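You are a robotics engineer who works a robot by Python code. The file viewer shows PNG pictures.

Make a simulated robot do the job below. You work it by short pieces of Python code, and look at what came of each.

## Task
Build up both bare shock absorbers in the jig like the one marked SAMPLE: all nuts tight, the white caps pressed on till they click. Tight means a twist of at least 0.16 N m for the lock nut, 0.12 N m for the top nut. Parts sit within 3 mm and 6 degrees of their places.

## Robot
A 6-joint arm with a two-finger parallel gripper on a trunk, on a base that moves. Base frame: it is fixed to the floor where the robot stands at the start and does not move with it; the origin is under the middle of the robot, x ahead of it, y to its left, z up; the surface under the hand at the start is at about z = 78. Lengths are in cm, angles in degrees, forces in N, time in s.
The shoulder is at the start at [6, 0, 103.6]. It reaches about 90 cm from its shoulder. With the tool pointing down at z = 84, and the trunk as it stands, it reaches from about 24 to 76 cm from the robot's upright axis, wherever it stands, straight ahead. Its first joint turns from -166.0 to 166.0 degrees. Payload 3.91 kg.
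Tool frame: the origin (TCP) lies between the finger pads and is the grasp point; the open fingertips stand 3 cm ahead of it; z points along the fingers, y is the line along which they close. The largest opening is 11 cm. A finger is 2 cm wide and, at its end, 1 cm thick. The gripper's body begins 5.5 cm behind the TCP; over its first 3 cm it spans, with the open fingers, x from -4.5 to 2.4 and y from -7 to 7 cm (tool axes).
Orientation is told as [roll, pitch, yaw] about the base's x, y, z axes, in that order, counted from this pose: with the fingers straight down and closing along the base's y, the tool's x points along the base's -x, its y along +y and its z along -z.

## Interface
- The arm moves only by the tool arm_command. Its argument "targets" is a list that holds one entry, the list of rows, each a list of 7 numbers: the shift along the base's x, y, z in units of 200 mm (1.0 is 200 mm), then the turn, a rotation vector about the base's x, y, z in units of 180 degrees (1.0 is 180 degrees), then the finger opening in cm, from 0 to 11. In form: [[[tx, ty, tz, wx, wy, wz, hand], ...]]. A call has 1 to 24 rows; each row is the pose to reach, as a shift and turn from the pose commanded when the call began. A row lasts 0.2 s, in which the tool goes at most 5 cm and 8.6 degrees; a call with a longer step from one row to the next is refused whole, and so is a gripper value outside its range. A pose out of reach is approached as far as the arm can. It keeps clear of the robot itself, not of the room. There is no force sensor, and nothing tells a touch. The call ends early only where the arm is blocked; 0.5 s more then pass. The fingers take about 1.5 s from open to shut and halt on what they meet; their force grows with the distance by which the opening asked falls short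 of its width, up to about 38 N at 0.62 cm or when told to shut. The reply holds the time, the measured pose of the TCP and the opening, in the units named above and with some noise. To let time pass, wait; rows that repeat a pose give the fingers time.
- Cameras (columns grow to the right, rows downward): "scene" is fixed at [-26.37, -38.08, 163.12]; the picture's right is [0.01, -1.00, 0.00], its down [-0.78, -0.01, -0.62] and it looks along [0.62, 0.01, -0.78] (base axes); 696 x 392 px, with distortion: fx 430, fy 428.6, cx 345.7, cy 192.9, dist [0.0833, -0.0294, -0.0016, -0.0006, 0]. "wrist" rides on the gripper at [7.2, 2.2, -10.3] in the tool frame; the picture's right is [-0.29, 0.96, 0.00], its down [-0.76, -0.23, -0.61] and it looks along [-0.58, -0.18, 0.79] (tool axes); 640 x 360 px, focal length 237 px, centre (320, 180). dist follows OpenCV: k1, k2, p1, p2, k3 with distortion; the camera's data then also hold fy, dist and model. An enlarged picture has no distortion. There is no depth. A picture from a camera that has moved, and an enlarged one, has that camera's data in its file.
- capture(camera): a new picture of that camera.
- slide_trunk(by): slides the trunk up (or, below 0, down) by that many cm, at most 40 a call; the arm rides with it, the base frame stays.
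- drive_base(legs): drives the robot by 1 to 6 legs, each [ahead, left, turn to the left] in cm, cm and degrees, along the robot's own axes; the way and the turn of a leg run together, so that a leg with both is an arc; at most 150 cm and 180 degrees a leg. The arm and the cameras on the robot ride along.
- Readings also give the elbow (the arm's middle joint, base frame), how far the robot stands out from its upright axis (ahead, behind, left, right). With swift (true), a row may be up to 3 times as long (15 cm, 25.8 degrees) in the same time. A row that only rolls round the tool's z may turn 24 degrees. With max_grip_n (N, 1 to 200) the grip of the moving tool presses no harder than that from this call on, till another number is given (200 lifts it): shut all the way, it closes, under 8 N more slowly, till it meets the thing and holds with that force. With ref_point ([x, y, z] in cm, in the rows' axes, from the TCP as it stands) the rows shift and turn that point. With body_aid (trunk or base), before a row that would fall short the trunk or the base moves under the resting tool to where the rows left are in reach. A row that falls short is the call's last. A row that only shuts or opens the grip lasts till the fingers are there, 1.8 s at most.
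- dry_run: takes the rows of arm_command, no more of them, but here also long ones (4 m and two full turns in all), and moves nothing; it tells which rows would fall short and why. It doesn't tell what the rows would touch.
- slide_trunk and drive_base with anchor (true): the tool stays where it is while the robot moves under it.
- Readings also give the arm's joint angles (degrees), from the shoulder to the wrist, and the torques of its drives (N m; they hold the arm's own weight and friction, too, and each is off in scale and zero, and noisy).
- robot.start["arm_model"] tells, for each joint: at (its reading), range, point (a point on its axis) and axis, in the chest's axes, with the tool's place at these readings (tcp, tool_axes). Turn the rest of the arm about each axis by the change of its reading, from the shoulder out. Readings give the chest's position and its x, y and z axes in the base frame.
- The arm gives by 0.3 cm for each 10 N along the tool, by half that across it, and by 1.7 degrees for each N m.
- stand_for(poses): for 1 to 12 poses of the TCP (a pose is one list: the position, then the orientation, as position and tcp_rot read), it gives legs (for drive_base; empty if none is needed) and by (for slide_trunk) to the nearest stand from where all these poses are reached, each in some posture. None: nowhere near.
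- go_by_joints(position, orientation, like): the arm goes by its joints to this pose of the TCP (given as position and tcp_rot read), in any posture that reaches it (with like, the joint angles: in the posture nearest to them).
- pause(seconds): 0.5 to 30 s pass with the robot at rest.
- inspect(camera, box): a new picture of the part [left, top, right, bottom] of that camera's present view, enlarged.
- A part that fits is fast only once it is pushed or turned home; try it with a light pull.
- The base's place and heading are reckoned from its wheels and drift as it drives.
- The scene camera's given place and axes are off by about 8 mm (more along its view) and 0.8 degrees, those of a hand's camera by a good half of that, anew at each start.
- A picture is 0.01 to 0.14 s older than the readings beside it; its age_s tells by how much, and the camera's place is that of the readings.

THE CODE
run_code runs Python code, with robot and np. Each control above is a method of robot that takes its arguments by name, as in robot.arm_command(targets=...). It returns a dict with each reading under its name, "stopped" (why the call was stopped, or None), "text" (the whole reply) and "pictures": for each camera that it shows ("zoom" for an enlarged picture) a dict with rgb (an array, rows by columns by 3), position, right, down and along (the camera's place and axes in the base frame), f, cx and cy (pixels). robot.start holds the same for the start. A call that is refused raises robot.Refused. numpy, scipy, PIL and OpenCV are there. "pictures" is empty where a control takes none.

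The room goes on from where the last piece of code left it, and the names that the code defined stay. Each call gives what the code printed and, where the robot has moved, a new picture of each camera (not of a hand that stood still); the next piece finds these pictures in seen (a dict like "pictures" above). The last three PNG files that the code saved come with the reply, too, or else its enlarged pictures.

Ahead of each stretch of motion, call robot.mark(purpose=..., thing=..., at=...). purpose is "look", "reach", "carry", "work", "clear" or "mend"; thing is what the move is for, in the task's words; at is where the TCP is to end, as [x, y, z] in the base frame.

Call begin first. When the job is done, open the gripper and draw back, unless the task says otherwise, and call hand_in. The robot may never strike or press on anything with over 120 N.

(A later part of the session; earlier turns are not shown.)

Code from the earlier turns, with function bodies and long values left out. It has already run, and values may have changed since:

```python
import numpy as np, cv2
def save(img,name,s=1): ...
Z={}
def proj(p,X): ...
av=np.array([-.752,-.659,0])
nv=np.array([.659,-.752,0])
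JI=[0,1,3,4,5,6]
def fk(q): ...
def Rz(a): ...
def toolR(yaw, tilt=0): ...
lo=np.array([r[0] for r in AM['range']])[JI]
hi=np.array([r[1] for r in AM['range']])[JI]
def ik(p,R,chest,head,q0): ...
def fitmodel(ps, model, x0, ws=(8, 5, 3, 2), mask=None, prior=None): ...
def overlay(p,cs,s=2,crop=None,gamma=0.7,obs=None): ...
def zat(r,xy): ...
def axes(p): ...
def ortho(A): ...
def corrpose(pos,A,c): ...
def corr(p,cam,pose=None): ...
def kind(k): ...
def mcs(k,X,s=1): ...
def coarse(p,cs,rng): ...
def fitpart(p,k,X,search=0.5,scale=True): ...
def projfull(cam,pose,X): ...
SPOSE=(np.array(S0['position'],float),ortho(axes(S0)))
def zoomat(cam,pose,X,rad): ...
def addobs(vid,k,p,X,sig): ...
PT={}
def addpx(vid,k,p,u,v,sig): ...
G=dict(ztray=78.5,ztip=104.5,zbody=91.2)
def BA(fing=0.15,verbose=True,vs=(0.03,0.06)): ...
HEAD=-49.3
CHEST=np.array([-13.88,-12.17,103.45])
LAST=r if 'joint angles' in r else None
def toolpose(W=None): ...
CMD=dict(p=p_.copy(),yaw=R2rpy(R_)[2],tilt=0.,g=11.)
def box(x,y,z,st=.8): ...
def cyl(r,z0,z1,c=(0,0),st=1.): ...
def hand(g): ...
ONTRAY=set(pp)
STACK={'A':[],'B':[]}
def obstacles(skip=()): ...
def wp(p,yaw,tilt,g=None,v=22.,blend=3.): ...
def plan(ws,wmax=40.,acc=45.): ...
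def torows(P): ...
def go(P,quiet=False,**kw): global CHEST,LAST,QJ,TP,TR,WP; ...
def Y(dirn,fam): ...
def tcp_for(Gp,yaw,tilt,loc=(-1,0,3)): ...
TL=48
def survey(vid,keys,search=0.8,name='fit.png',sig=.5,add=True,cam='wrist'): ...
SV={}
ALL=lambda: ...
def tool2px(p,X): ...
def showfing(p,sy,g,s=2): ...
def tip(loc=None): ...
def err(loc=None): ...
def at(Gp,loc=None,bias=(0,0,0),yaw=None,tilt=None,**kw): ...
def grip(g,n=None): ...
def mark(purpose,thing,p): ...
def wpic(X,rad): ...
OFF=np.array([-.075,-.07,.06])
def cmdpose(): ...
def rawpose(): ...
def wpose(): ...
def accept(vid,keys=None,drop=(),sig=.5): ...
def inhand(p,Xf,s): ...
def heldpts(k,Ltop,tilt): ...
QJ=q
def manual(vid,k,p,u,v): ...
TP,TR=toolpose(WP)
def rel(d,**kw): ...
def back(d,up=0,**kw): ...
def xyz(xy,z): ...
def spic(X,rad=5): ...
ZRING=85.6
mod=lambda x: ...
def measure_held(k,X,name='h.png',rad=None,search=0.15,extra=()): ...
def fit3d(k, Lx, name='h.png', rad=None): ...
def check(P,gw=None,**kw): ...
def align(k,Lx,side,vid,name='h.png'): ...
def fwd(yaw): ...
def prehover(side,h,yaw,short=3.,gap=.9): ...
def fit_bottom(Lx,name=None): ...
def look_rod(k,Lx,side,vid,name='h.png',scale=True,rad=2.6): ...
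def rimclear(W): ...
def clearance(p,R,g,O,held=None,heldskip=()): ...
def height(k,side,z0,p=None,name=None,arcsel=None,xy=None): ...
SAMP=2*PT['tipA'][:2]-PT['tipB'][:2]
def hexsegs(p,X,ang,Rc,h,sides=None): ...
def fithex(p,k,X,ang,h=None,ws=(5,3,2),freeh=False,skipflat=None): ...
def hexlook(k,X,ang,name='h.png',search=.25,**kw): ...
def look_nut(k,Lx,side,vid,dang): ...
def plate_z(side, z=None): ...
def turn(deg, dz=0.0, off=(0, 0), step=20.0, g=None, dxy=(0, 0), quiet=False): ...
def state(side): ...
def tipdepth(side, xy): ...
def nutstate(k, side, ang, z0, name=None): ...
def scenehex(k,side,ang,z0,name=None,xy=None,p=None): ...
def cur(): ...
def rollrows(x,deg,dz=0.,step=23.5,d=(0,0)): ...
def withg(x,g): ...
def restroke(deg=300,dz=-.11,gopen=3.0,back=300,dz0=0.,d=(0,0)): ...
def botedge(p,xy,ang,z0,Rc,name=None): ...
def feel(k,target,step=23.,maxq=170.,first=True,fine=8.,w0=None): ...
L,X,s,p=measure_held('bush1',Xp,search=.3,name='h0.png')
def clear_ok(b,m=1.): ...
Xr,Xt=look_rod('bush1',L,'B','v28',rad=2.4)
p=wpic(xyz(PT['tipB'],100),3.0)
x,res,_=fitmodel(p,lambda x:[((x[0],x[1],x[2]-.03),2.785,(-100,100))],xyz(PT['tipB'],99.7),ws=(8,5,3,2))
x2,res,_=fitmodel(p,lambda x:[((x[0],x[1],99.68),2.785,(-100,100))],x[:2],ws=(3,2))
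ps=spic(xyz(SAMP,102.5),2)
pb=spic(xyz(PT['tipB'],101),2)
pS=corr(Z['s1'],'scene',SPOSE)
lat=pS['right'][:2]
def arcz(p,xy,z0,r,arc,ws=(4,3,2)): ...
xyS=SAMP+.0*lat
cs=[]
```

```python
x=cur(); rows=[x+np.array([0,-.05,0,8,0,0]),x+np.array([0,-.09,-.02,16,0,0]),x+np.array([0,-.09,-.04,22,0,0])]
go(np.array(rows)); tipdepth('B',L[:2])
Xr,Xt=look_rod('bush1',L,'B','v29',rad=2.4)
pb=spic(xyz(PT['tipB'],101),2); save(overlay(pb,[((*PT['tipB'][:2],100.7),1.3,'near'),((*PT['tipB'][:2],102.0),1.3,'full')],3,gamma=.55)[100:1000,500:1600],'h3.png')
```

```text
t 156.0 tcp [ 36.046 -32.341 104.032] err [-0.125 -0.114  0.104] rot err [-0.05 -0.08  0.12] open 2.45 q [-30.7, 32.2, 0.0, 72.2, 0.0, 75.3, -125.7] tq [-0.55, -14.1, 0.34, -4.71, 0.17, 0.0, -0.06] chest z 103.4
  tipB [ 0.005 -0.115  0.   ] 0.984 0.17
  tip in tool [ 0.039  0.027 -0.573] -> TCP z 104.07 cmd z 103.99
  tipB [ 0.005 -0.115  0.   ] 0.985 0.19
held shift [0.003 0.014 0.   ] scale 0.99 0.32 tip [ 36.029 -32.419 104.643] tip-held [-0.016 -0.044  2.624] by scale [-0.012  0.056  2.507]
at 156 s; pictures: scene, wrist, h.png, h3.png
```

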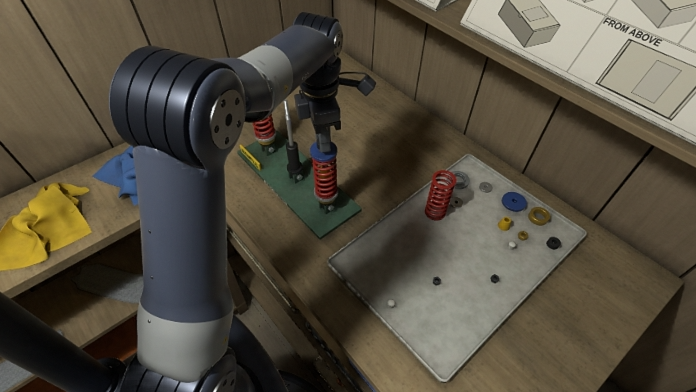

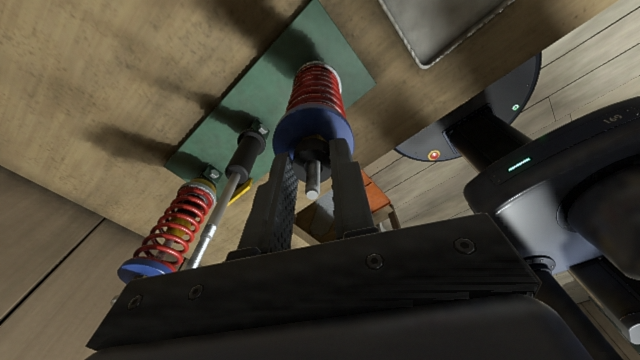

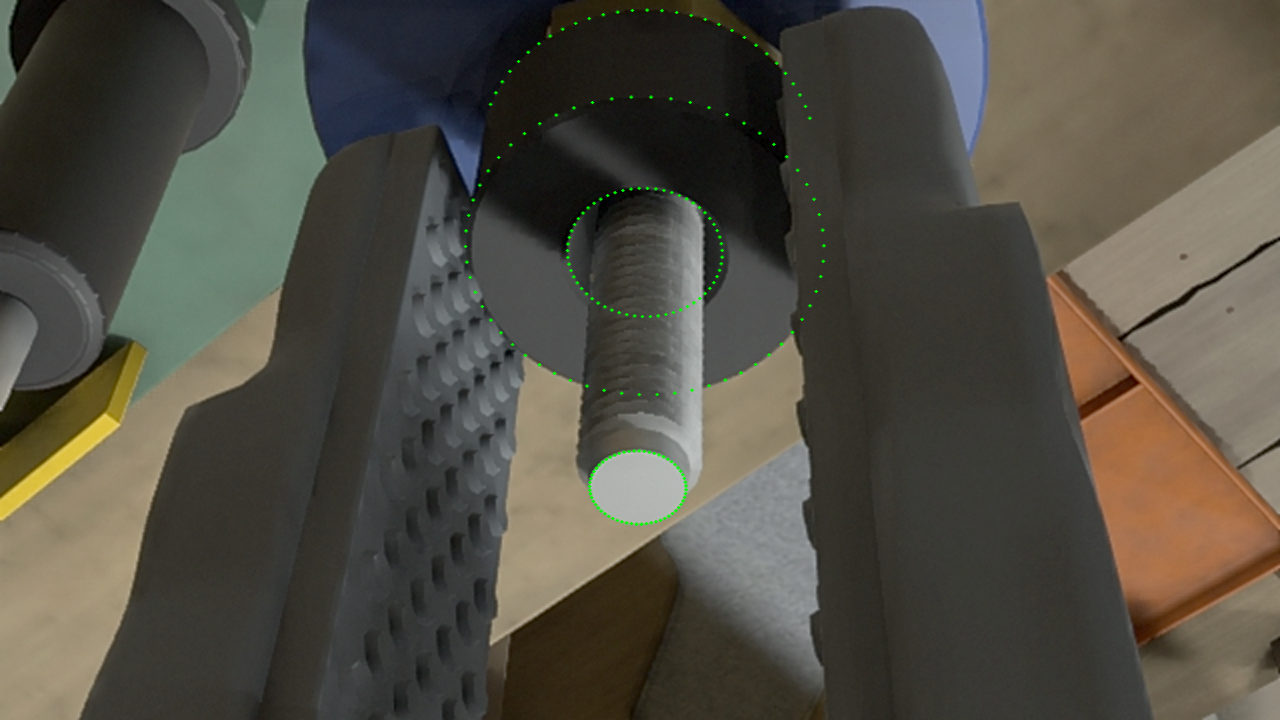

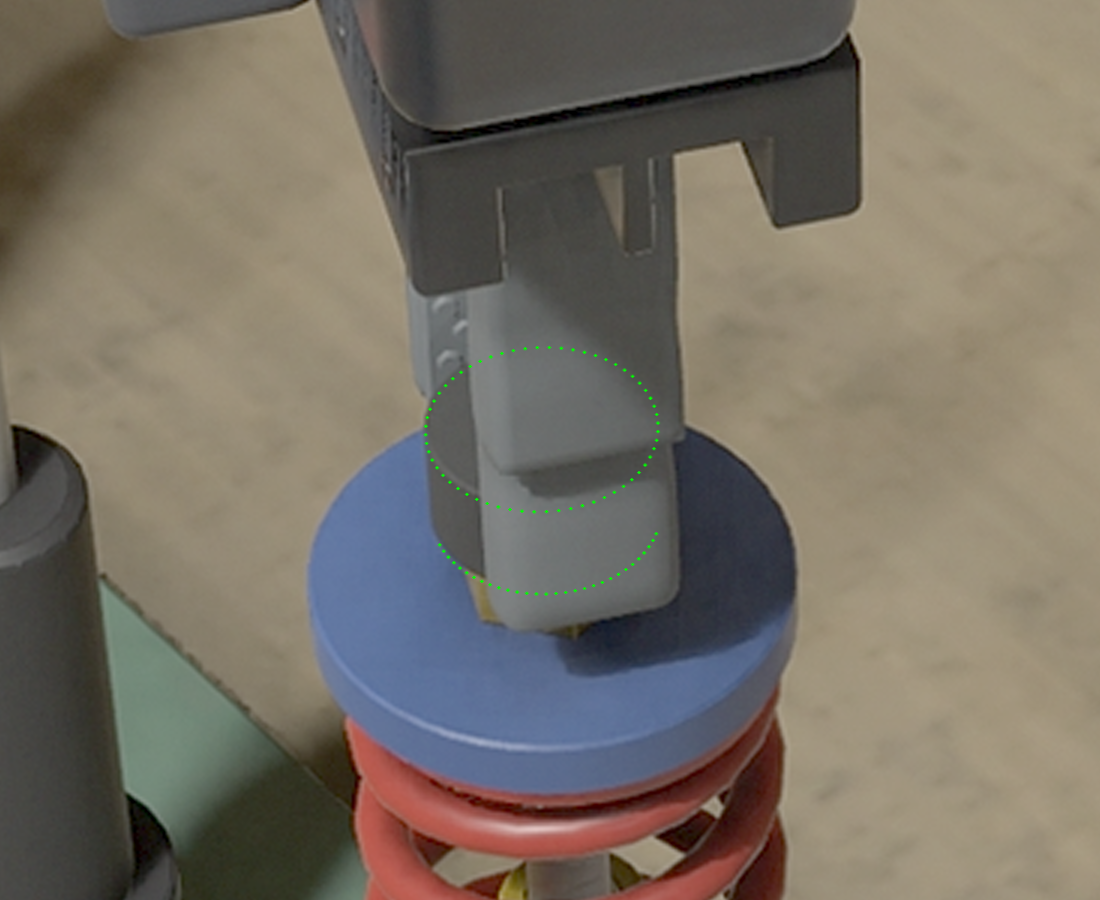

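```python
mark('clear','black bush',CMD['p']+[0,0,5])
grip(3.8); STACK['B']=[(2.8,99.72),(1.3,102.05)]; ZBUSH=102.05
g1=xyz(PT['ring2'],G['ztray']+.22)
def trial(ws,**kw):
    P=plan(ws); ok,b=check(P,**kw); return P,ok,b
for dn in (-22,-30):
    yr=Y(dn,'cw'); y0=CMD['yaw']
    ws=[rel([0,0,3.2],blend=2),rel(np.array([0,0,4.2])+4*fwd(y0),g=4.5,blend=3),at(g1+[0,0,16]-14*nv,yaw=yr,tilt=40,g=6,blend=10),at(g1+[0,0,3.6],yaw=yr,tilt=TL,bias=OFF,v=15,blend=.1),at(g1,yaw=yr,tilt=TL,bias=OFF,v=15)]
    P,ok,b=trial(ws,show=9)
```

```text
t 156.6 tcp [ 36.077 -32.32  103.929] err [-0.093 -0.093  0.001] rot err [-0.08 -0.01  0.04] open 3.77 q [-30.7, 32.4, 0.0, 72.4, -0.1, 75.1, -125.7] tq [-0.55, -15.8, 0.42, -6.27, -0.03, 0.01, 0.0] chest z 103.39
20 rows; ik ok True q end [   2.   80.    0.   37.  -42.   22. -127.] min j4 37.0 min j6 22.0 j7 -142.0 -126.0 max dq 7.0
  clear: [(('fing', 'blue2'), np.float64(0.0)), (('fing', 'tray'), np.float64(0.2)), (('fing', 'stackB'), np.float64(0.4)), (('cam', 'shelf'), np.float64(0.6)), (('fing', 'ring2'), np.float64(0.7)), (('body', 'bump2'), np.float64(0.8)), (('fing', 'rodB'), np.float64(1.2)), (('fing', 'rim'), np.float64(1.4)), (('body', 'cap2'), np.float64(1.8))]
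20 rows; ik ok True q end [   0.   81.    0.   33.  -47.   30. -116.] min j4 33.0 min j6 30.0 j7 -135.0 -116.0 max dq 7.0
  clear: [(('fing', 'blue2'), np.float64(0.1)), (('fing', 'tray'), np.float64(0.2)), (('fing', 'stackB'), np.float64(0.4)), (('cam', 'shelf'), np.float64(0.6)), (('fing', 'ring2'), np.float64(0.7)), (('body', 'bump2'), np.float64(0.8)), (('fing', 'rim'), np.float64(1.1)), (('fing', 'rodB'), np.float64(1.2)), (('body', 'cap2'), np.float64(1.7))]
at 157 s; pictures: scene, wrist
```

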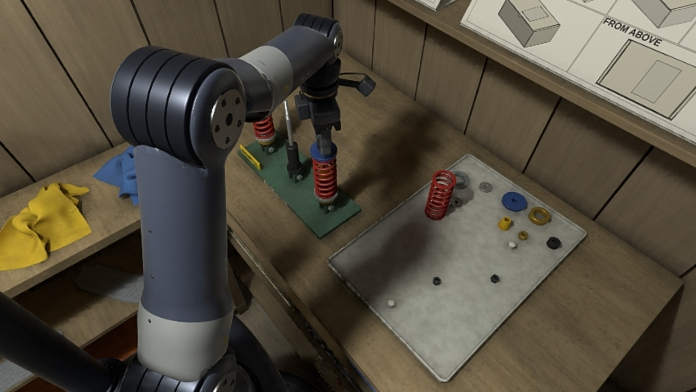

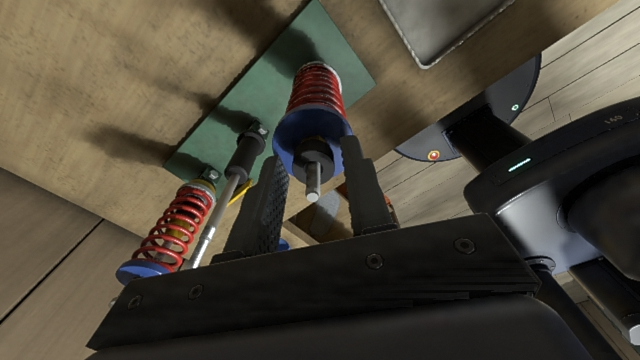

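```python
g1=xyz(PT['ring2'],G['ztray']+.5); yr=Y(-27,'cw')
ws=[rel([0,0,3.2],blend=2),rel(np.array([0,0,4.2])+4*fwd(y0),g=4.5,blend=3),at(g1+[0,0,13]-17*nv,yaw=yr,tilt=42,g=5.4,blend=10),at(g1+[0,0,3.2],yaw=yr,tilt=TL,bias=OFF,v=15,blend=.1),at(g1,yaw=yr,tilt=TL,bias=OFF,v=15)]
P,ok,b=trial(ws,show=9)
P,ok,b=trial(ws[:-1],show=5)
if ok and clear_ok(b,.3):
    mark('reach','gold ring',tcp_for(g1,yr,TL)); go(P)
    survey('v30',['ring2','blue2','bush2','washer1','lock2'],search=.35)
    pb=spic(xyz(PT['tipB'],101),2); save(overlay(pb,[((*PT['tipB'][:2],100.7),1.3,'near'),((*PT['tipB'][:2],102.05),1.3,'full')],3,gamma=.55)[100:1000,500:1600],'h3.png')
    Z['samp']=spic(xyz(SAMP,102.5),2); save(overlay(Z['samp'],[],3,gamma=.55)[100:1000,500:1600],'h4.png')
```

```text
20 rows; ik ok True q end [   1.   80.    0.   35.  -46.   27. -120.] min j4 35.0 min j6 24.0 j7 -134.0 -115.0 max dq 8.0
  clear: [(('fing', 'blue2'), np.float64(0.4)), (('fing', 'stackB'), np.float64(0.4)), (('fing', 'tray'), np.float64(0.4)), (('fing', 'ring2'), np.float64(0.4)), (('body', 'bump2'), np.float64(1.0)), (('fing', 'rodB'), np.float64(1.2)), (('fing', 'rim'), np.float64(1.5)), (('body', 'cap2'), np.float64(2.0)), (('cam', 'shelf'), np.float64(2.5))]
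19 rows; ik ok True q end [   1.   77.    0.   36.  -43.   29. -123.] min j4 36.0 min j6 24.0 j7 -134.0 -115.0 max dq 7.0
  clear: [(('fing', 'stackB'), np.float64(0.4)), (('fing', 'rodB'), np.float64(1.2)), (('fing', 'ring2'), np.float64(2.1)), (('cam', 'shelf'), np.float64(2.6)), (('fing', 'blue2'), np.float64(2.8))]
t 160.9 tcp [ 34.588 -81.121  84.948] err [-0.091 -0.158  0.001] rot err [ 0.02 -0.05 -0.07] open 5.37 q [1.0, 76.4, 0.0, 37.3, -43.5, 28.2, -121.9] tq [-0.44, -25.11, 0.38, -6.4, -0.47, -0.51, 0.02] chest z 103.56
  ring2 [ 0.054 -0.149  0.   ] 0.999 0.28
  blue2 [-0.006 -0.106  0.   ] 0.996 0.43
  bush2 [ 0.067 -0.121  0.   ] 0.991 0.22
  washer1 [-0.417  0.251  0.   ] 0.988 0.7
  lock2 [ 0.372 -0.32   0.   ] 1.0 0.0
at 161 s; pictures: scene, wrist, fit.png, h3.png, h4.png
```

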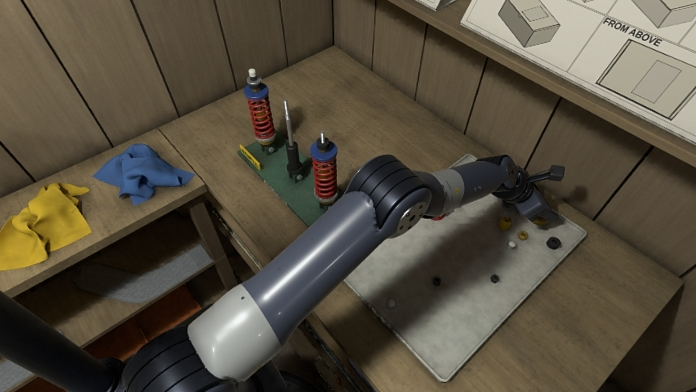

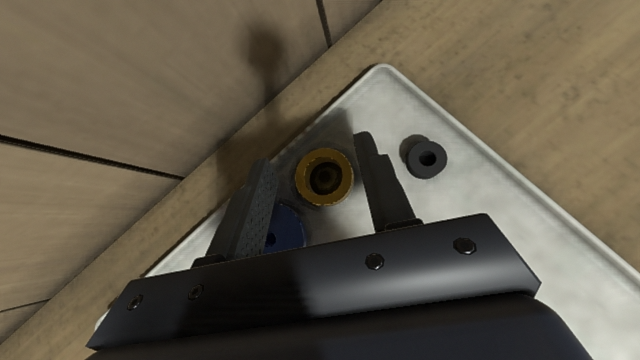

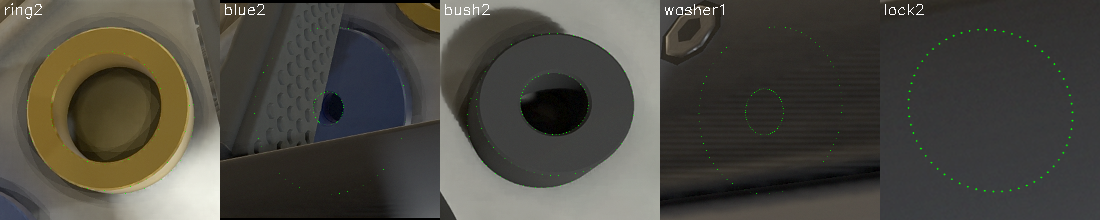

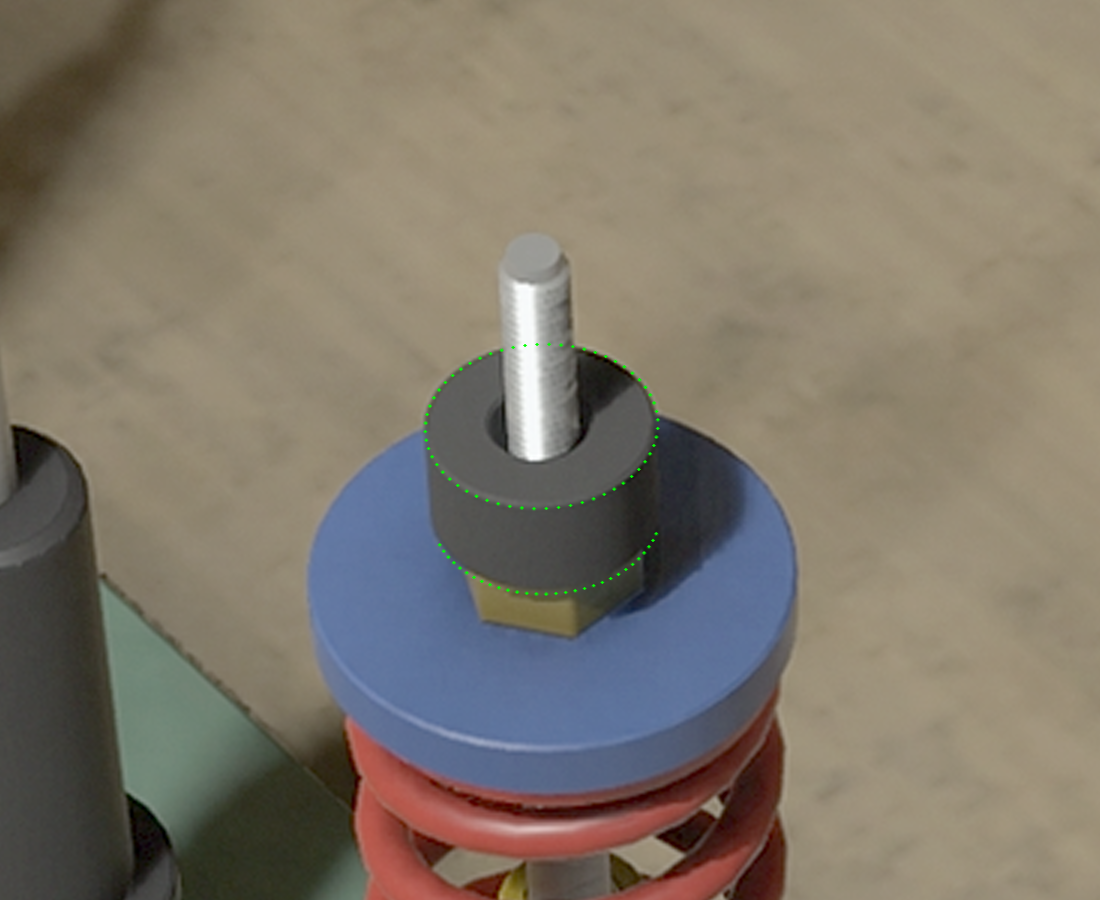

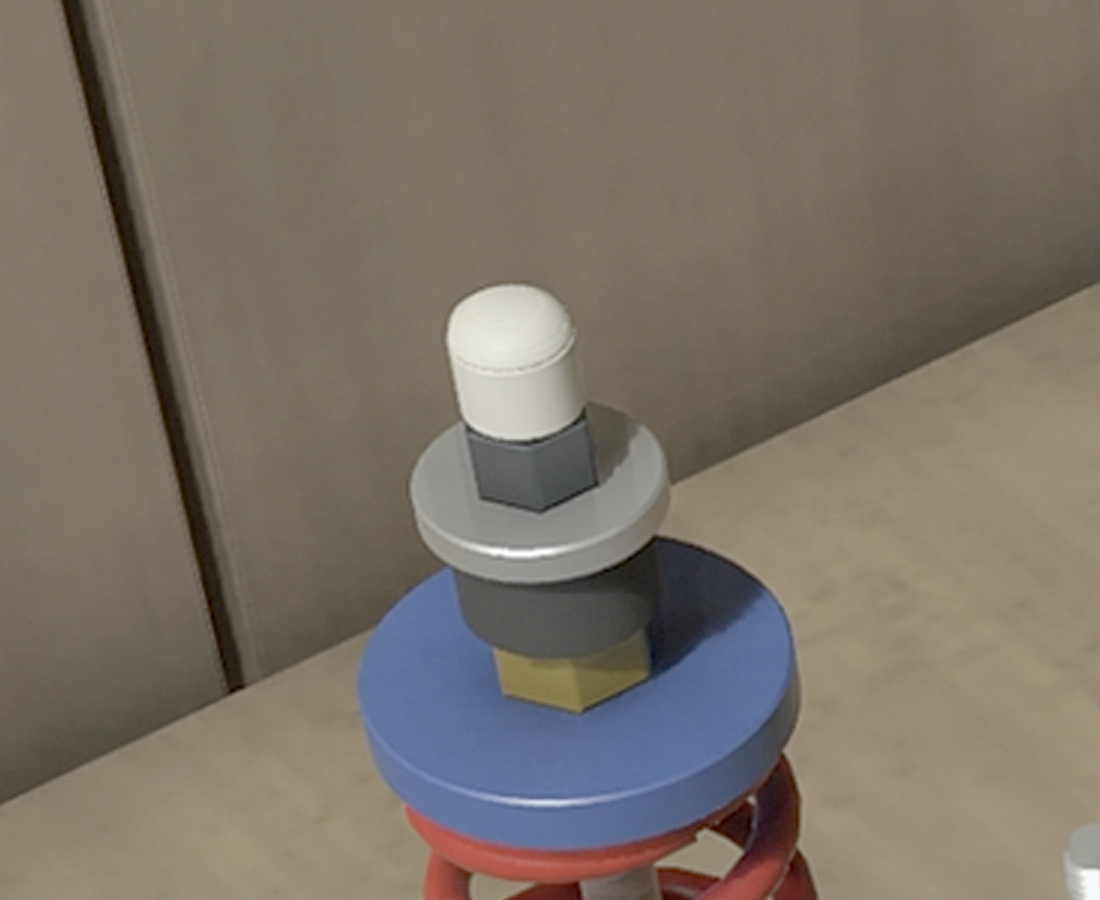

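```python
ZBUSH=102.1; accept('v30',['ring2','bush2'])
def _check(P,skip=(),held=None,heldskip=(),show=4):
    q=QJ.copy();O=obstacles(skip);best={};Q=[q];emax=0
    for x in P:
        R=toolR(x[3],x[4]); q,e=ik(x[:3],R,CHEST,HEAD,q); Q.append(q); emax=max(emax,e)
        c=clearance(x[:3],R,x[5],O,held,heldskip)
        pts=fk(q)[2]; a_,b_=[Rz(HEAD)@pts[i]+CHEST for i in (2,4)]; W=a_+(b_-a_)*np.linspace(0,1,18)[:,None]
        for k,xy,r,zt in O:
            if zt>85: c['forearm',k]=np.hypot(np.maximum(np.hypot(*(W[:,:2]-xy).T)-r,0),np.maximum(W[:,2]-zt,0)).min()-7
        for k,v in c.items(): best[k]=min(best.get(k,99),v)
    Q=np.array(Q); ok=(Q[:,JI]>lo+1).all() and (Q[:,JI]<hi-1).all() and emax<.05
    print(len(P),'rows; ik ok',ok,'q end',Q[-1].round(0),'min j4',Q[:,3].min().round(0),'min j6',Q[:,5].min().round(0),'j7',Q[:,6].min().round(0),Q[:,6].max().round(0),'max dq',np.abs(np.diff(Q,axis=0)).max().round(0))
    print('  clear:',[(k[0]+'/'+k[1],round(float(v),1)) for k,v in sorted(best.items(),key=lambda a:a[1])[:show]])
    return ok,best
Xp=SV['v30'][1]['ring2'][1]; g1=xyz(Xp,G['ztray']+.5)
go(plan([at(g1,bias=(err()+OFF)/2,v=7)]),quiet=True); print('corner',tip()-g1)
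grip(0,15)
L,X,s,p=measure_held('ring2',Xp,search=.3,name='h0.png'); print('part-corner',X-tip())
yA=Y(0,'cw')
def carry_over(X,L,h,side,yaw,tilt,lift=5,last=None):
    hov=xyz(PT['tip'+side],G['ztip']+h+1.3)
    return [at(X+[0,0,lift],L,v=14,blend=3),at(xyz(X-14*nv-5*av,99+h),L,yaw=CMD['yaw']*.8+yaw*.2,tilt=(CMD['tilt']+tilt)/2,blend=9),at(hov+[0,0,2.2]+15*av+6*nv,L,yaw=yaw-6,tilt=tilt,blend=8)],hov
ws,hov=carry_over(X,L,1.62,'A',yA,TL)
ws+=[at(hov+[0,0,.7],L,yaw=yA,bias=OFF,v=16,blend=1.2),at(xyz(PT['tipA'],G['zbody']+1.62+.9),L,yaw=yA,bias=OFF,v=12)]
P,ok,b=trial(ws,gw=4.3,skip=['ring2'],held=heldpts('ring2',L,TL),show=9)
```

```text
corner [0.085 0.007 0.09 ]
t 163.9 tcp [ 34.659 -81.187  81.813] err [-0.081 -0.118  0.037] rot err [ 0.08  0.09 -0.01] open 4.29 q [0.9, 80.1, 0.0, 35.1, -45.4, 27.3, -119.9] tq [-0.55, -25.06, 0.37, -6.57, -0.45, -0.45, -0.01] chest z 103.56
ring2 held: in tool [-0.209  0.042  2.245] world [ 34.978 -82.68   80.153] scale 0.991 res 0.36
part-corner [-0.046  0.019  1.093]
27 rows; ik ok True q end [-56.  40.   0.  90. -68.  42. -73.] min j4 35.0 min j6 25.0 j7 -123.0 -73.0 max dq 10.0
  clear: [('cam/shelf', 0.6), ('held/tray', 0.8), ('held/bodyA', 1.1), ('fing/blue2', 1.2), ('fing/tray', 1.3), ('held/blue2', 1.4), ('fing/bodyA', 1.5), ('fing/rodA', 1.5), ('held/rodA', 1.6)]
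at 164 s; pictures: scene, wrist, h0.png
```

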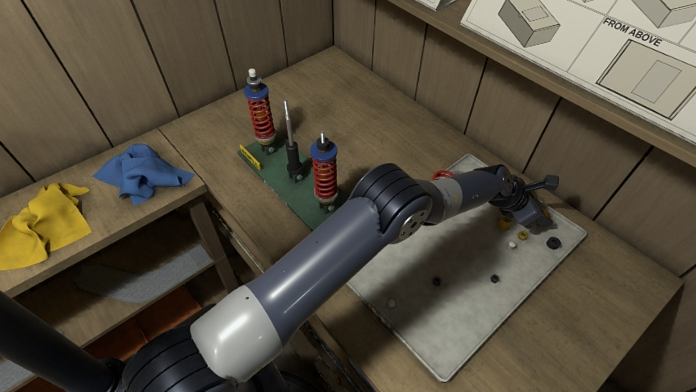

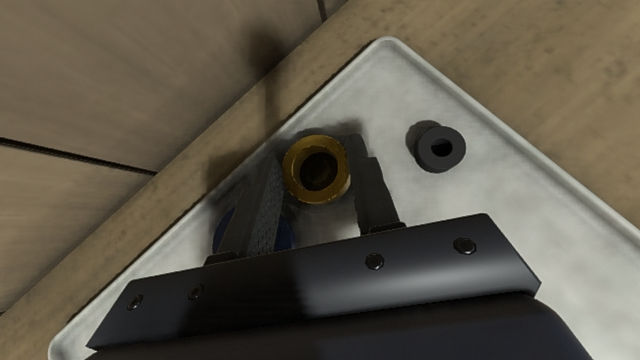

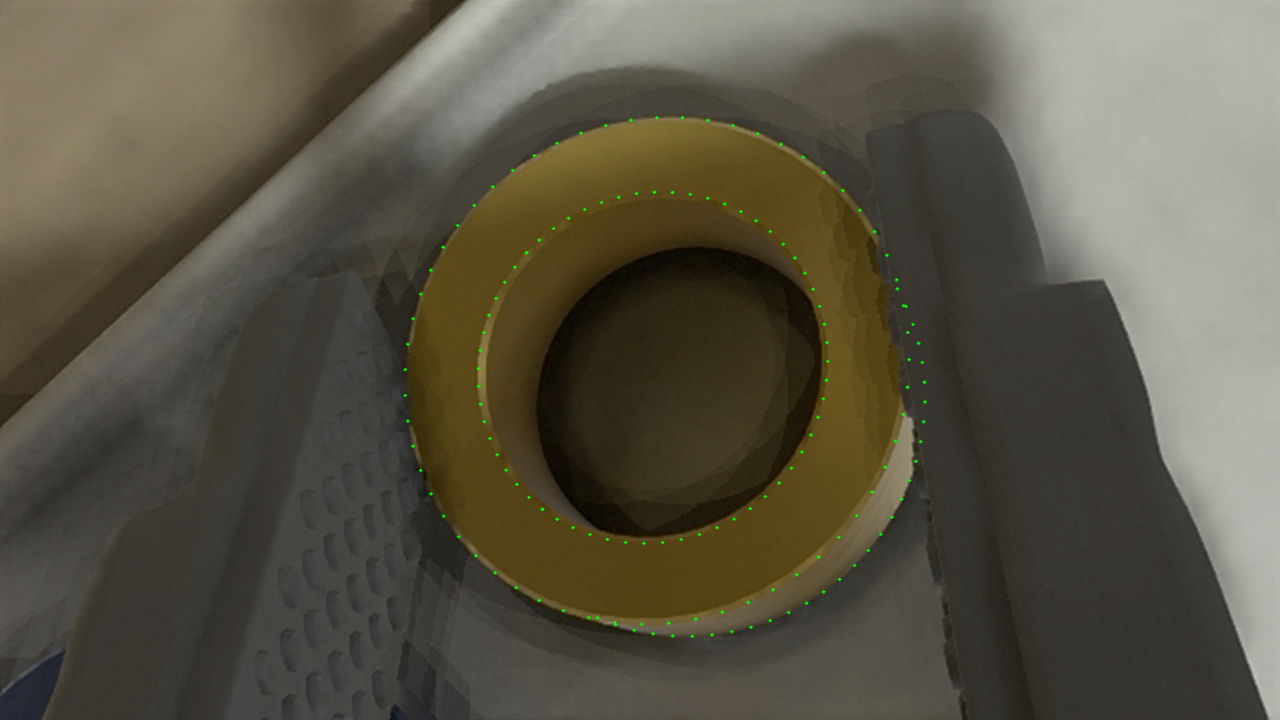

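```python
_go=go
def go(P,quiet=False,**kw):
    P=np.atleast_2d(P)
    while len(P)>24:
        sp=np.linalg.norm(np.diff(P[:,:3],axis=0),axis=1)+.5*np.abs(np.diff(P[:,3])); lo_=max(1,len(P)-24) if len(P)<=48 else 12
        i=lo_+int(np.argmin(sp[lo_-1:24])); _go(P[:i],quiet=True,**kw); P=P[i:]
    return _go(P,quiet=quiet,**kw)
def carry_over(X,L,h,side,yaw,tilt,lift=5):
    hov=xyz(PT['tip'+side],G['ztip']+h+1.3); back_=max(4,X@nv-68)
    return [at(X+[0,0,lift],L,v=15,blend=3),at(xyz(X-back_*nv-4*av,96+h),L,yaw=CMD['yaw']*.8+yaw*.2,tilt=(CMD['tilt']+tilt)/2,v=24,blend=9),at(hov+[0,0,2.2]+15*av+6*nv,L,yaw=yaw-6,tilt=tilt,v=24,blend=8)],hov
ws,hov=carry_over(X,L,1.62,'A',yA,TL)
ws+=[at(hov+[0,0,.7],L,yaw=yA,bias=OFF,v=18,blend=1.2),at(xyz(PT['tipA'],G['zbody']+1.62+.9),L,yaw=yA,bias=OFF,v=13)]
P,ok,b=trial(ws,gw=4.3,skip=['ring2'],held=heldpts('ring2',L,TL),show=9)
if ok and clear_ok(b,.9):
    mark('carry','gold ring',at(xyz(PT['tipA'],ZRING),L,yaw=yA)['p']); go(P); ONTRAY.discard('ring2'); Xr,Xb=align('ring2',L,'A','v31')
```

```text
25 rows; ik ok True q end [-56.  40.   0.  90. -68.  42. -73.] min j4 35.0 min j6 21.0 j7 -123.0 -73.0 max dq 12.0
  clear: [('held/tray', 0.8), ('held/bodyA', 1.1), ('fing/blue2', 1.2), ('cam/shelf', 1.3), ('fing/tray', 1.3), ('held/blue2', 1.4), ('fing/bodyA', 1.5), ('fing/rodA', 1.5), ('held/rodA', 1.6)]
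t 170.2 tcp [ 44.423 -22.874  95.639] err [-0.082 -0.108  0.094] rot err [-0.11  0.03 -0.05] open 4.28 q [-56.2, 40.1, 0.0, 89.9, -68.5, 41.8, -72.9] tq [-0.6, -16.83, 0.38, -4.97, -0.64, 0.25, 0.0] chest z 103.54
held [ 0.003 -0.007  0.   ] 0.33 body [-0.033 -0.035  0.   ] 0.19 held-body [ 0.024 -0.012  2.556]
  tipA [-0.054 -0.051  0.   ] 0.976 0.22
at 170 s; pictures: scene, wrist, h.png
```

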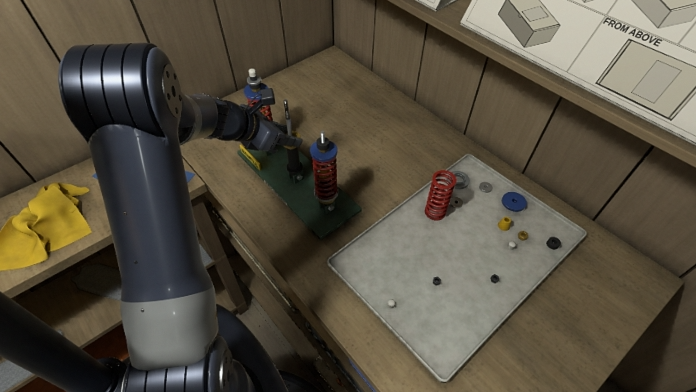

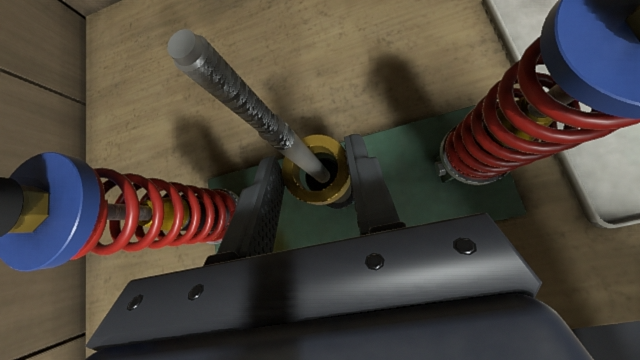

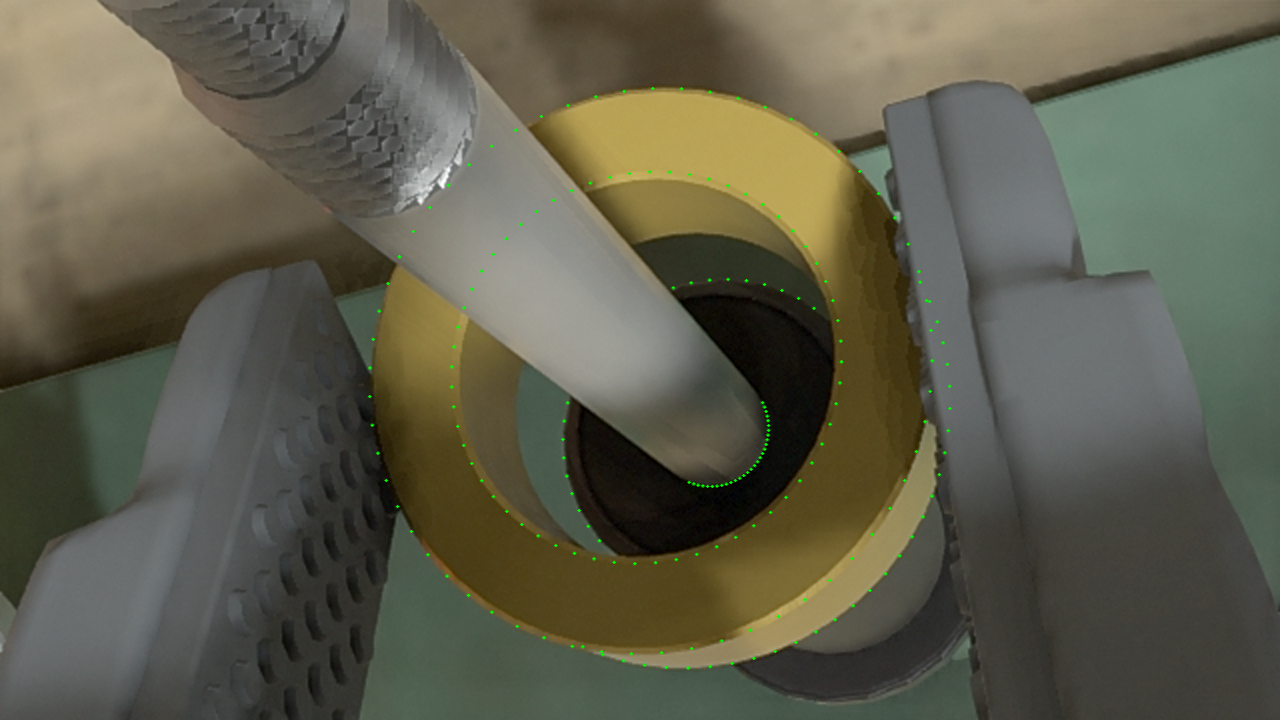

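```python
accept('v31',['tipA','bodyA'])
d=np.array([-.025,.01]); dz=ZRING+.1-Xr[2]
go(plan([rel([*d,-.5],v=3,blend=.3),rel([*d,-1.5],v=3,blend=.3),rel([*d,dz+.6],v=7,blend=.2),rel([*d,dz],v=3)]))
Xf,s,p=fit3d('ring2',L,name='h0.png')
if np.linalg.norm(Xf-tip(L))<.12 and abs(s-.995)<.025:
    mark('clear','gold ring',back(5,4)['p']); grip(6.0); STACK['A']=[(2.2,85.6)]
    g1=xyz(PT['seat1'],G['ztray']+.1)
    for dn in (-36,-44):
        ys=Y(dn,'cw')
        ws=[back(5,8,g=6.8,blend=5),at(xyz(PT['tipB']-5*nv-2*av,107),yaw=yA-10,blend=8),at(g1+[0,0,15]-6*fwd(ys),yaw=ys,blend=8),at(g1+[0,0,3.2],yaw=ys,bias=OFF,v=15,blend=.1),at(g1,yaw=ys,bias=OFF)]
        P,ok,b=trial(ws,skip=['seat1'],show=9)
```

```text
t 172.2 tcp [ 44.43  -22.819  87.401] err [-0.05  -0.063  0.139] rot err [-0.11  0.04 -0.14] open 4.29 q [-56.4, 50.4, 0.0, 90.4, -80.6, 39.2, -56.9] tq [-2.0, -15.88, 0.39, -4.64, -0.46, -0.43, 0.02] chest z 103.54
ring2 shift in hand [ 0.009 -0.013  0.   ] scale 0.993 res 0.36
t 173.2 tcp [ 44.551 -22.819  87.372] err [ 0.071 -0.063  0.111] rot err [ 0.08  0.02 -0.08] open 5.98 q [-56.3, 50.4, 0.0, 90.3, -80.2, 38.8, -57.2] tq [-0.17, -18.32, 0.38, -3.74, -0.5, 0.44, -0.01] chest z 103.54
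22 rows; ik ok True q end [-19.  79.   0.  39. -57.  47. -89.] min j4 39.0 min j6 39.0 j7 -92.0 -57.0 max dq 8.0
  clear: [('fing/rim', -0.3), ('fing/tray', 0.0), ('body/rodB', 0.4), ('fing/stackA', 0.7), ('body/spring1', 0.7), ('fing/washer2', 1.4), ('fing/bodyA', 1.5), ('forearm/stackB', 1.7), ('fing/spring1', 1.8)]
22 rows; ik ok True q end [-20.  83.   0.  30. -54.  56. -89.] min j4 30.0 min j6 39.0 j7 -91.0 -57.0 max dq 10.0
  clear: [('fing/rim', 0.0), ('fing/tray', 0.0), ('body/rodB', 0.3), ('fing/stackA', 0.7), ('forearm/stackB', 0.7), ('forearm/rodB', 1.2), ('fing/washer2', 1.4), ('fing/bodyA', 1.5), ('body/spring1', 1.7)]
at 173 s; pictures: scene, wrist, h0.png
```

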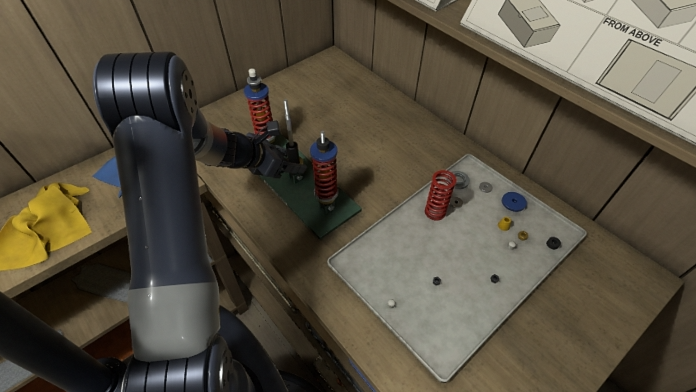

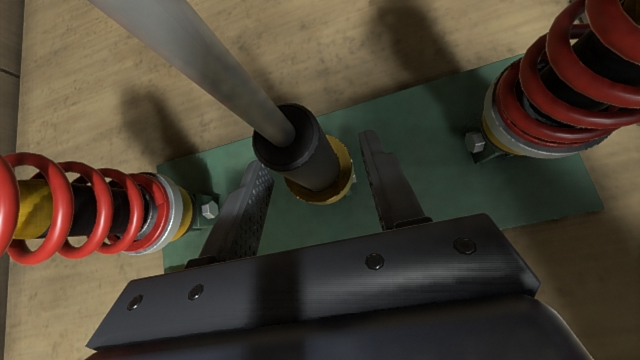

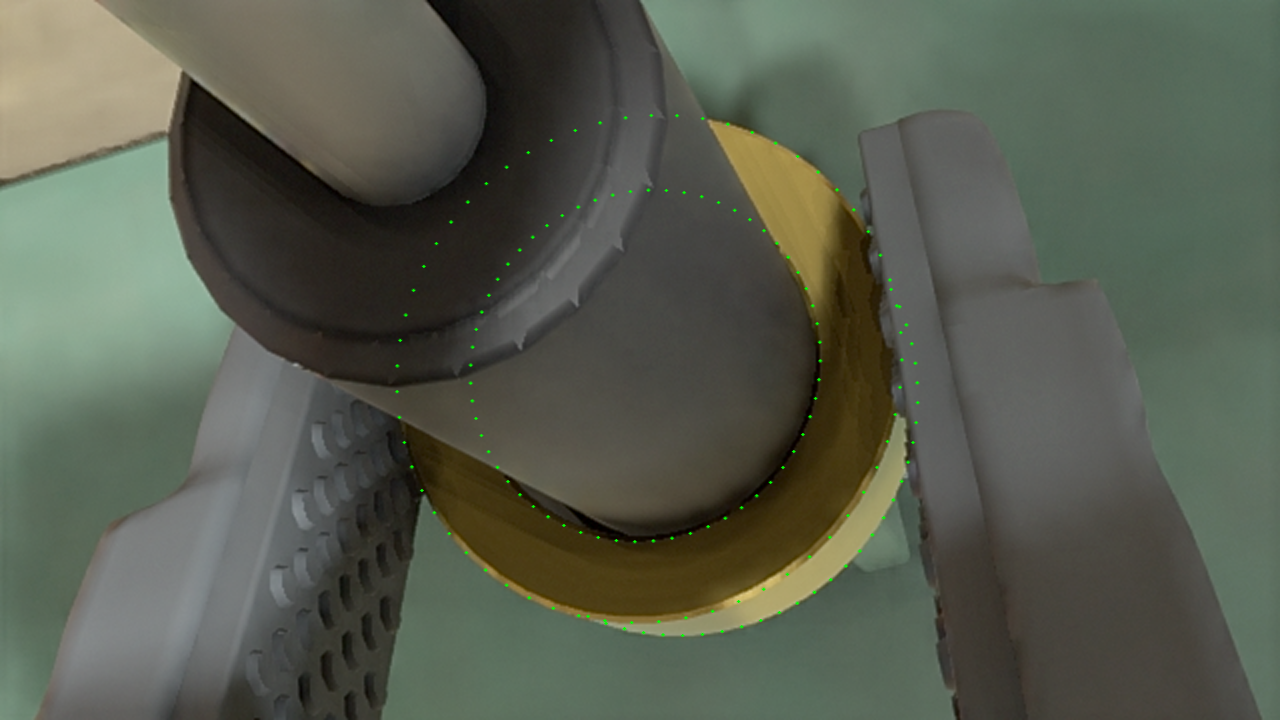

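```python
for dn in (-40,-43,-46):
    ys=Y(dn,'cw'); R=toolR(ys,TL); p_=tcp_for(g1,ys,TL); c=clearance(p_,R,6.5,obstacles(['seat1'])); q,e=ik(p_,R,CHEST,HEAD,[-20,80,0,35,-55,50,-89])
    pts=fk(q)[2]; a_,b_=[Rz(HEAD)@pts[i]+CHEST for i in (2,4)]; W=a_+(b_-a_)*np.linspace(0,1,30)[:,None]
    print(dn,[(k,round(float(v),2)) for k,v in sorted(c.items(),key=lambda a:a[1])[:4]],'forearm axis to rod B',np.hypot(*(W[:,:2]-PT['tipB'][:2]).T).min().round(1))
ys=Y(-43,'cw')
ws=[back(5,9,g=6.5,blend=5),at(xyz(PT['tipB']-6*nv-3*av,108.5),yaw=yA-4,blend=6),at(xyz(PT['tipB']+8*nv+14*av,106),yaw=yA-18,blend=8),at(g1+[0,0,14.5]-3*fwd(ys),yaw=ys,blend=6),at(g1+[0,0,3.2],yaw=ys,bias=OFF,v=15)]
P,ok,b=trial(ws,skip=['seat1'],show=9)
```

```text
-40 [(('fing', 'rim'), 0.06), (('fing', 'tray'), 0.1), (('body', 'spring1'), 1.16), (('fing', 'washer2'), 1.49)] forearm axis to rod B 9.1
-43 [(('fing', 'rim'), 0.07), (('fing', 'tray'), 0.1), (('fing', 'washer2'), 1.49), (('body', 'spring1'), 1.51)] forearm axis to rod B 8.8
-46 [(('fing', 'rim'), 0.1), (('fing', 'tray'), 0.1), (('fing', 'washer2'), 1.49), (('body', 'spring1'), 1.83)] forearm axis to rod B 8.6
23 rows; ik ok True q end [-20.  79.   0.  33. -53.  56. -91.] min j4 33.0 min j6 39.0 j7 -100.0 -57.0 max dq 12.0
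  clear: [('fing/stackA', 0.7), ('cam/shelf', 1.2), ('fing/bodyA', 1.5), ('forearm/rodB', 1.5), ('body/spring1', 1.6), ('forearm/stackB', 1.7), ('fing/flangeA', 1.9), ('body/shelf', 2.3), ('fing/rodA', 2.4)]
at 173 s; pictures: none, as the robot has not moved
```

```python
_cl2=clearance
def clearance(p,R,g,O,held=None,heldskip=()):
    out=_cl2(p,R,g,O,held,heldskip)
    for n,Pn in hand(g).items():
        W=Pn@R.T+p; nn=W@nv; out[n,'shelf']=np.maximum(70-nn,(110.3+(85-nn)*.725-W[:,2])*.81).min()
    if held is not None: out.pop(('held','shelf'),None)
    return out
P,ok,b=trial(ws,skip=['seat1'],show=6)
if ok and clear_ok(b,.6):
    mark('reach','grey spring seat',tcp_for(g1,ys,TL)); go(P)
    survey('v32',['seat1','washer1'],search=.35)
    p=wpic(PT['seat1']-2*av,4.5); 
    cs=mcs('seat',SV['v32'][1]['seat1'][1]); im=overlay(p,cs,2)
    for sy in(-1,1):
        Q=np.array([xyz(SV['v32'][1]['seat1'][1],78.66)+toolR(ys,TL)@np.array([0,sy*yy,zz]) for yy,zz in((3.25,0),(4.25,0),(4.25,-1),(3.25,-1))]); cv2.polylines(im,[(proj(p,Q)*2).astype(np.int32)],True,(255,0,0),1,cv2.LINE_AA)
    save(im,'h.png')
    ps=spic(xyz(PT['tipA'],86)); save(overlay(ps,mcs('ring',xyz(PT['tipA'],85.6)),2),'h2.png')
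```

```text
23 rows; ik ok True q end [-20.  79.   0.  33. -53.  56. -91.] min j4 33.0 min j6 39.0 j7 -100.0 -57.0 max dq 12.0
  clear: [('fing/stackA', 0.7), ('fing/bodyA', 1.5), ('forearm/rodB', 1.5), ('body/spring1', 1.6), ('forearm/stackB', 1.7), ('fing/flangeA', 1.9)]
t 178.3 tcp [ 46.437 -63.779  84.605] err [ 0.038 -0.039  0.058] rot err [-0.01  0.08  0.05] open 6.46 q [-20.3, 79.0, 0.0, 32.4, -53.0, 56.3, -90.7] tq [-0.59, -25.1, 0.35, -6.13, -0.76, -0.04, -0.02] chest z 103.49
  seat1 [ 0.024 -0.122  0.   ] 0.997 0.44
  washer1 [ 0.036 -0.073  0.   ] 0.99 0.25
at 178 s; pictures: scene, wrist, fit.png, h.png, h2.png
```

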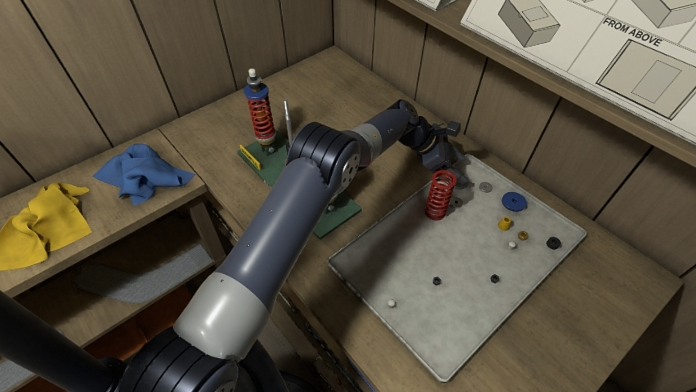

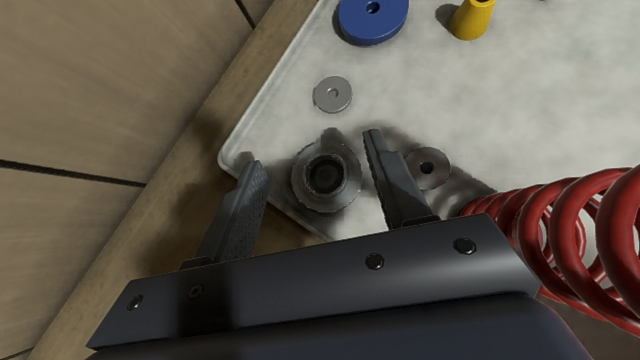

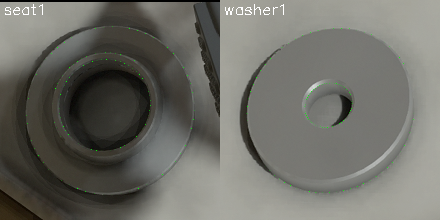

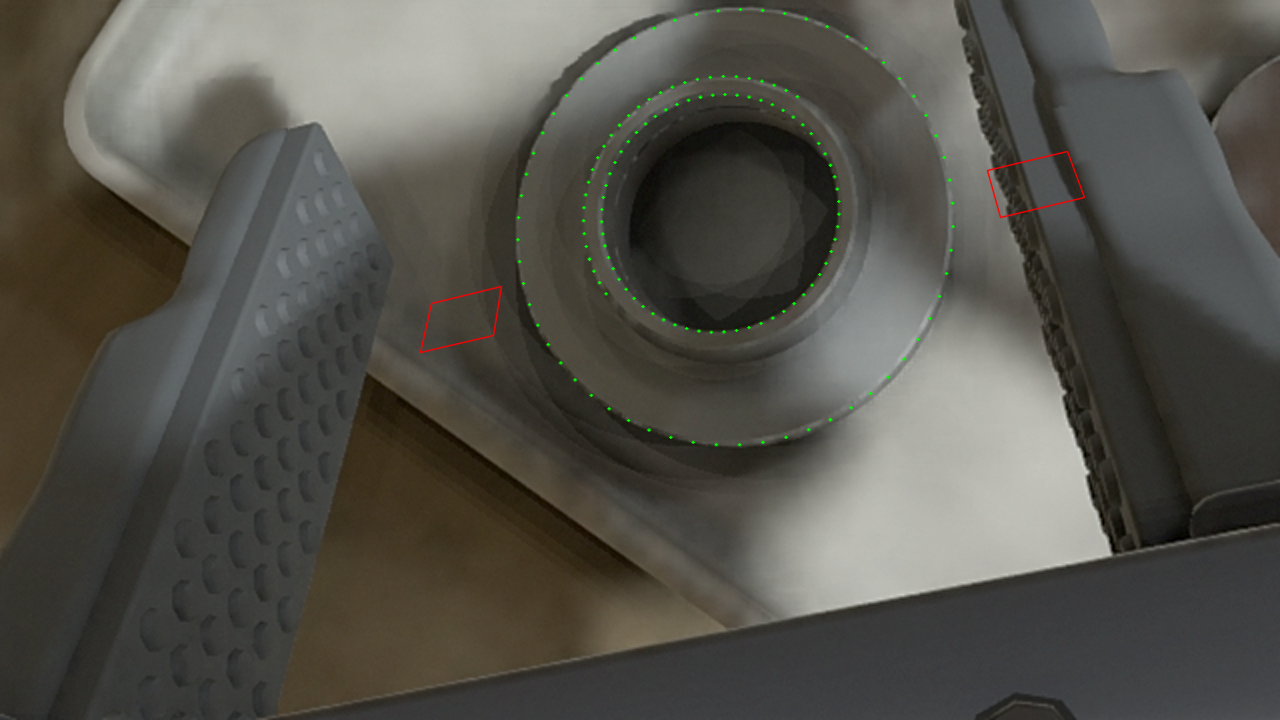

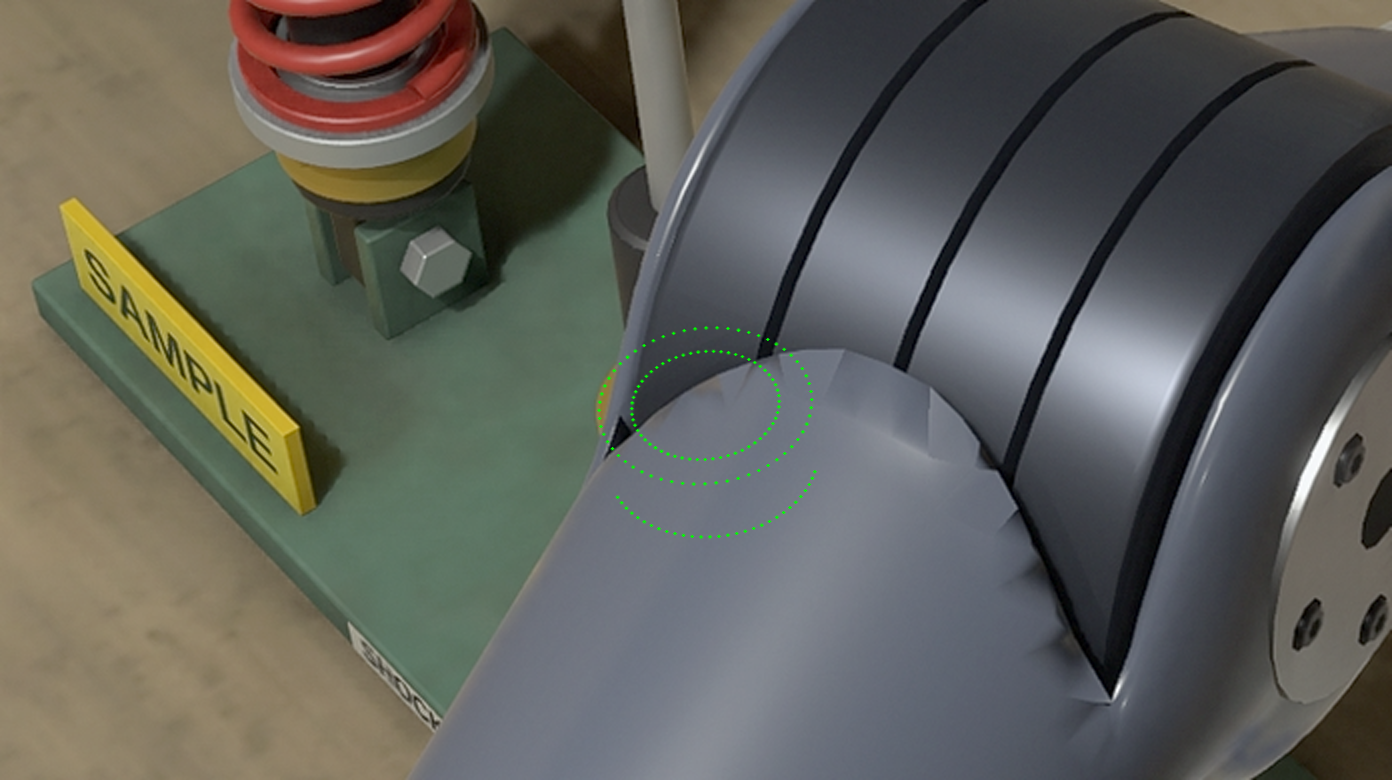

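```python
accept('v32'); Xp=SV['v32'][1]['seat1'][1]; g1=xyz(Xp,G['ztray']+.08)+.05*fwd(ys)
go(plan([at(g1,bias=(err()+OFF)/2,v=6)]),quiet=True); print('corner',tip()-g1,LAST['joint torques'])
grip(0,15)
L,X,s,p=measure_held('seat1',Xp,search=.45,name='h0.png'); print('part-corner',X-tip(),'fwd',(X-tip())@fwd(ys))
hov=xyz(PT['tipA'],G['ztip']+.69+1.3)
ws=[at(X+[0,0,2.5],L,v=6,blend=.3),at(X+[0,0,13]-1.5*fwd(ys),L,v=16,blend=5),at(xyz(PT['tipB']+12*nv+8*av,108),L,yaw=yA-16,v=22,blend=8),at(hov+[0,0,2.2]+8*av+3*nv,L,yaw=yA-3,v=22,blend=5),
    at(hov+[0,0,.7],L,yaw=yA,bias=OFF,v=16,blend=1.2),at(xyz(PT['tipA'],G['zbody']+.69+.9),L,yaw=yA,bias=OFF,v=13)]
P=plan(ws,acc=35); ok,b=check(P,gw=5.4,skip=['seat1'],held=heldpts('seat1',L,TL),show=9)
```

```text
corner [ 0.061 -0.077  0.017] [-0.5, -24.81, 0.49, -6.44, -0.69, 0.09, -0.05]
t 180.5 tcp [ 46.397 -64.077  81.398] err [ 0.03 -0.15  0.07] rot err [-0.03  0.06  0.03] open 5.34 q [-20.1, 82.8, 0.0, 30.2, -53.9, 55.1, -89.3] tq [-0.7, -24.38, 0.39, -6.39, -0.69, 0.06, -0.06] chest z 103.49
seat1 held: in tool [-0.537  0.029  2.634] world [ 46.302 -65.674  79.237] scale 0.992 res 0.37
part-corner [-0.03  -0.036  0.589] fwd 0.037652416385055655
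25 rows; ik ok True q end [-56.  41.   0.  90. -69.  41. -72.] min j4 30.0 min j6 41.0 j7 -105.0 -72.0 max dq 11.0
  clear: [('held/tray', 0.6), ('fing/tray', 0.7), ('fing/rim', 0.7), ('forearm/stackB', 1.1), ('forearm/rodB', 1.5), ('fing/bodyA', 1.5), ('held/bodyA', 1.6), ('body/spring1', 1.6), ('fing/rodA', 2.1)]
at 181 s; pictures: scene, wrist, h0.png
```

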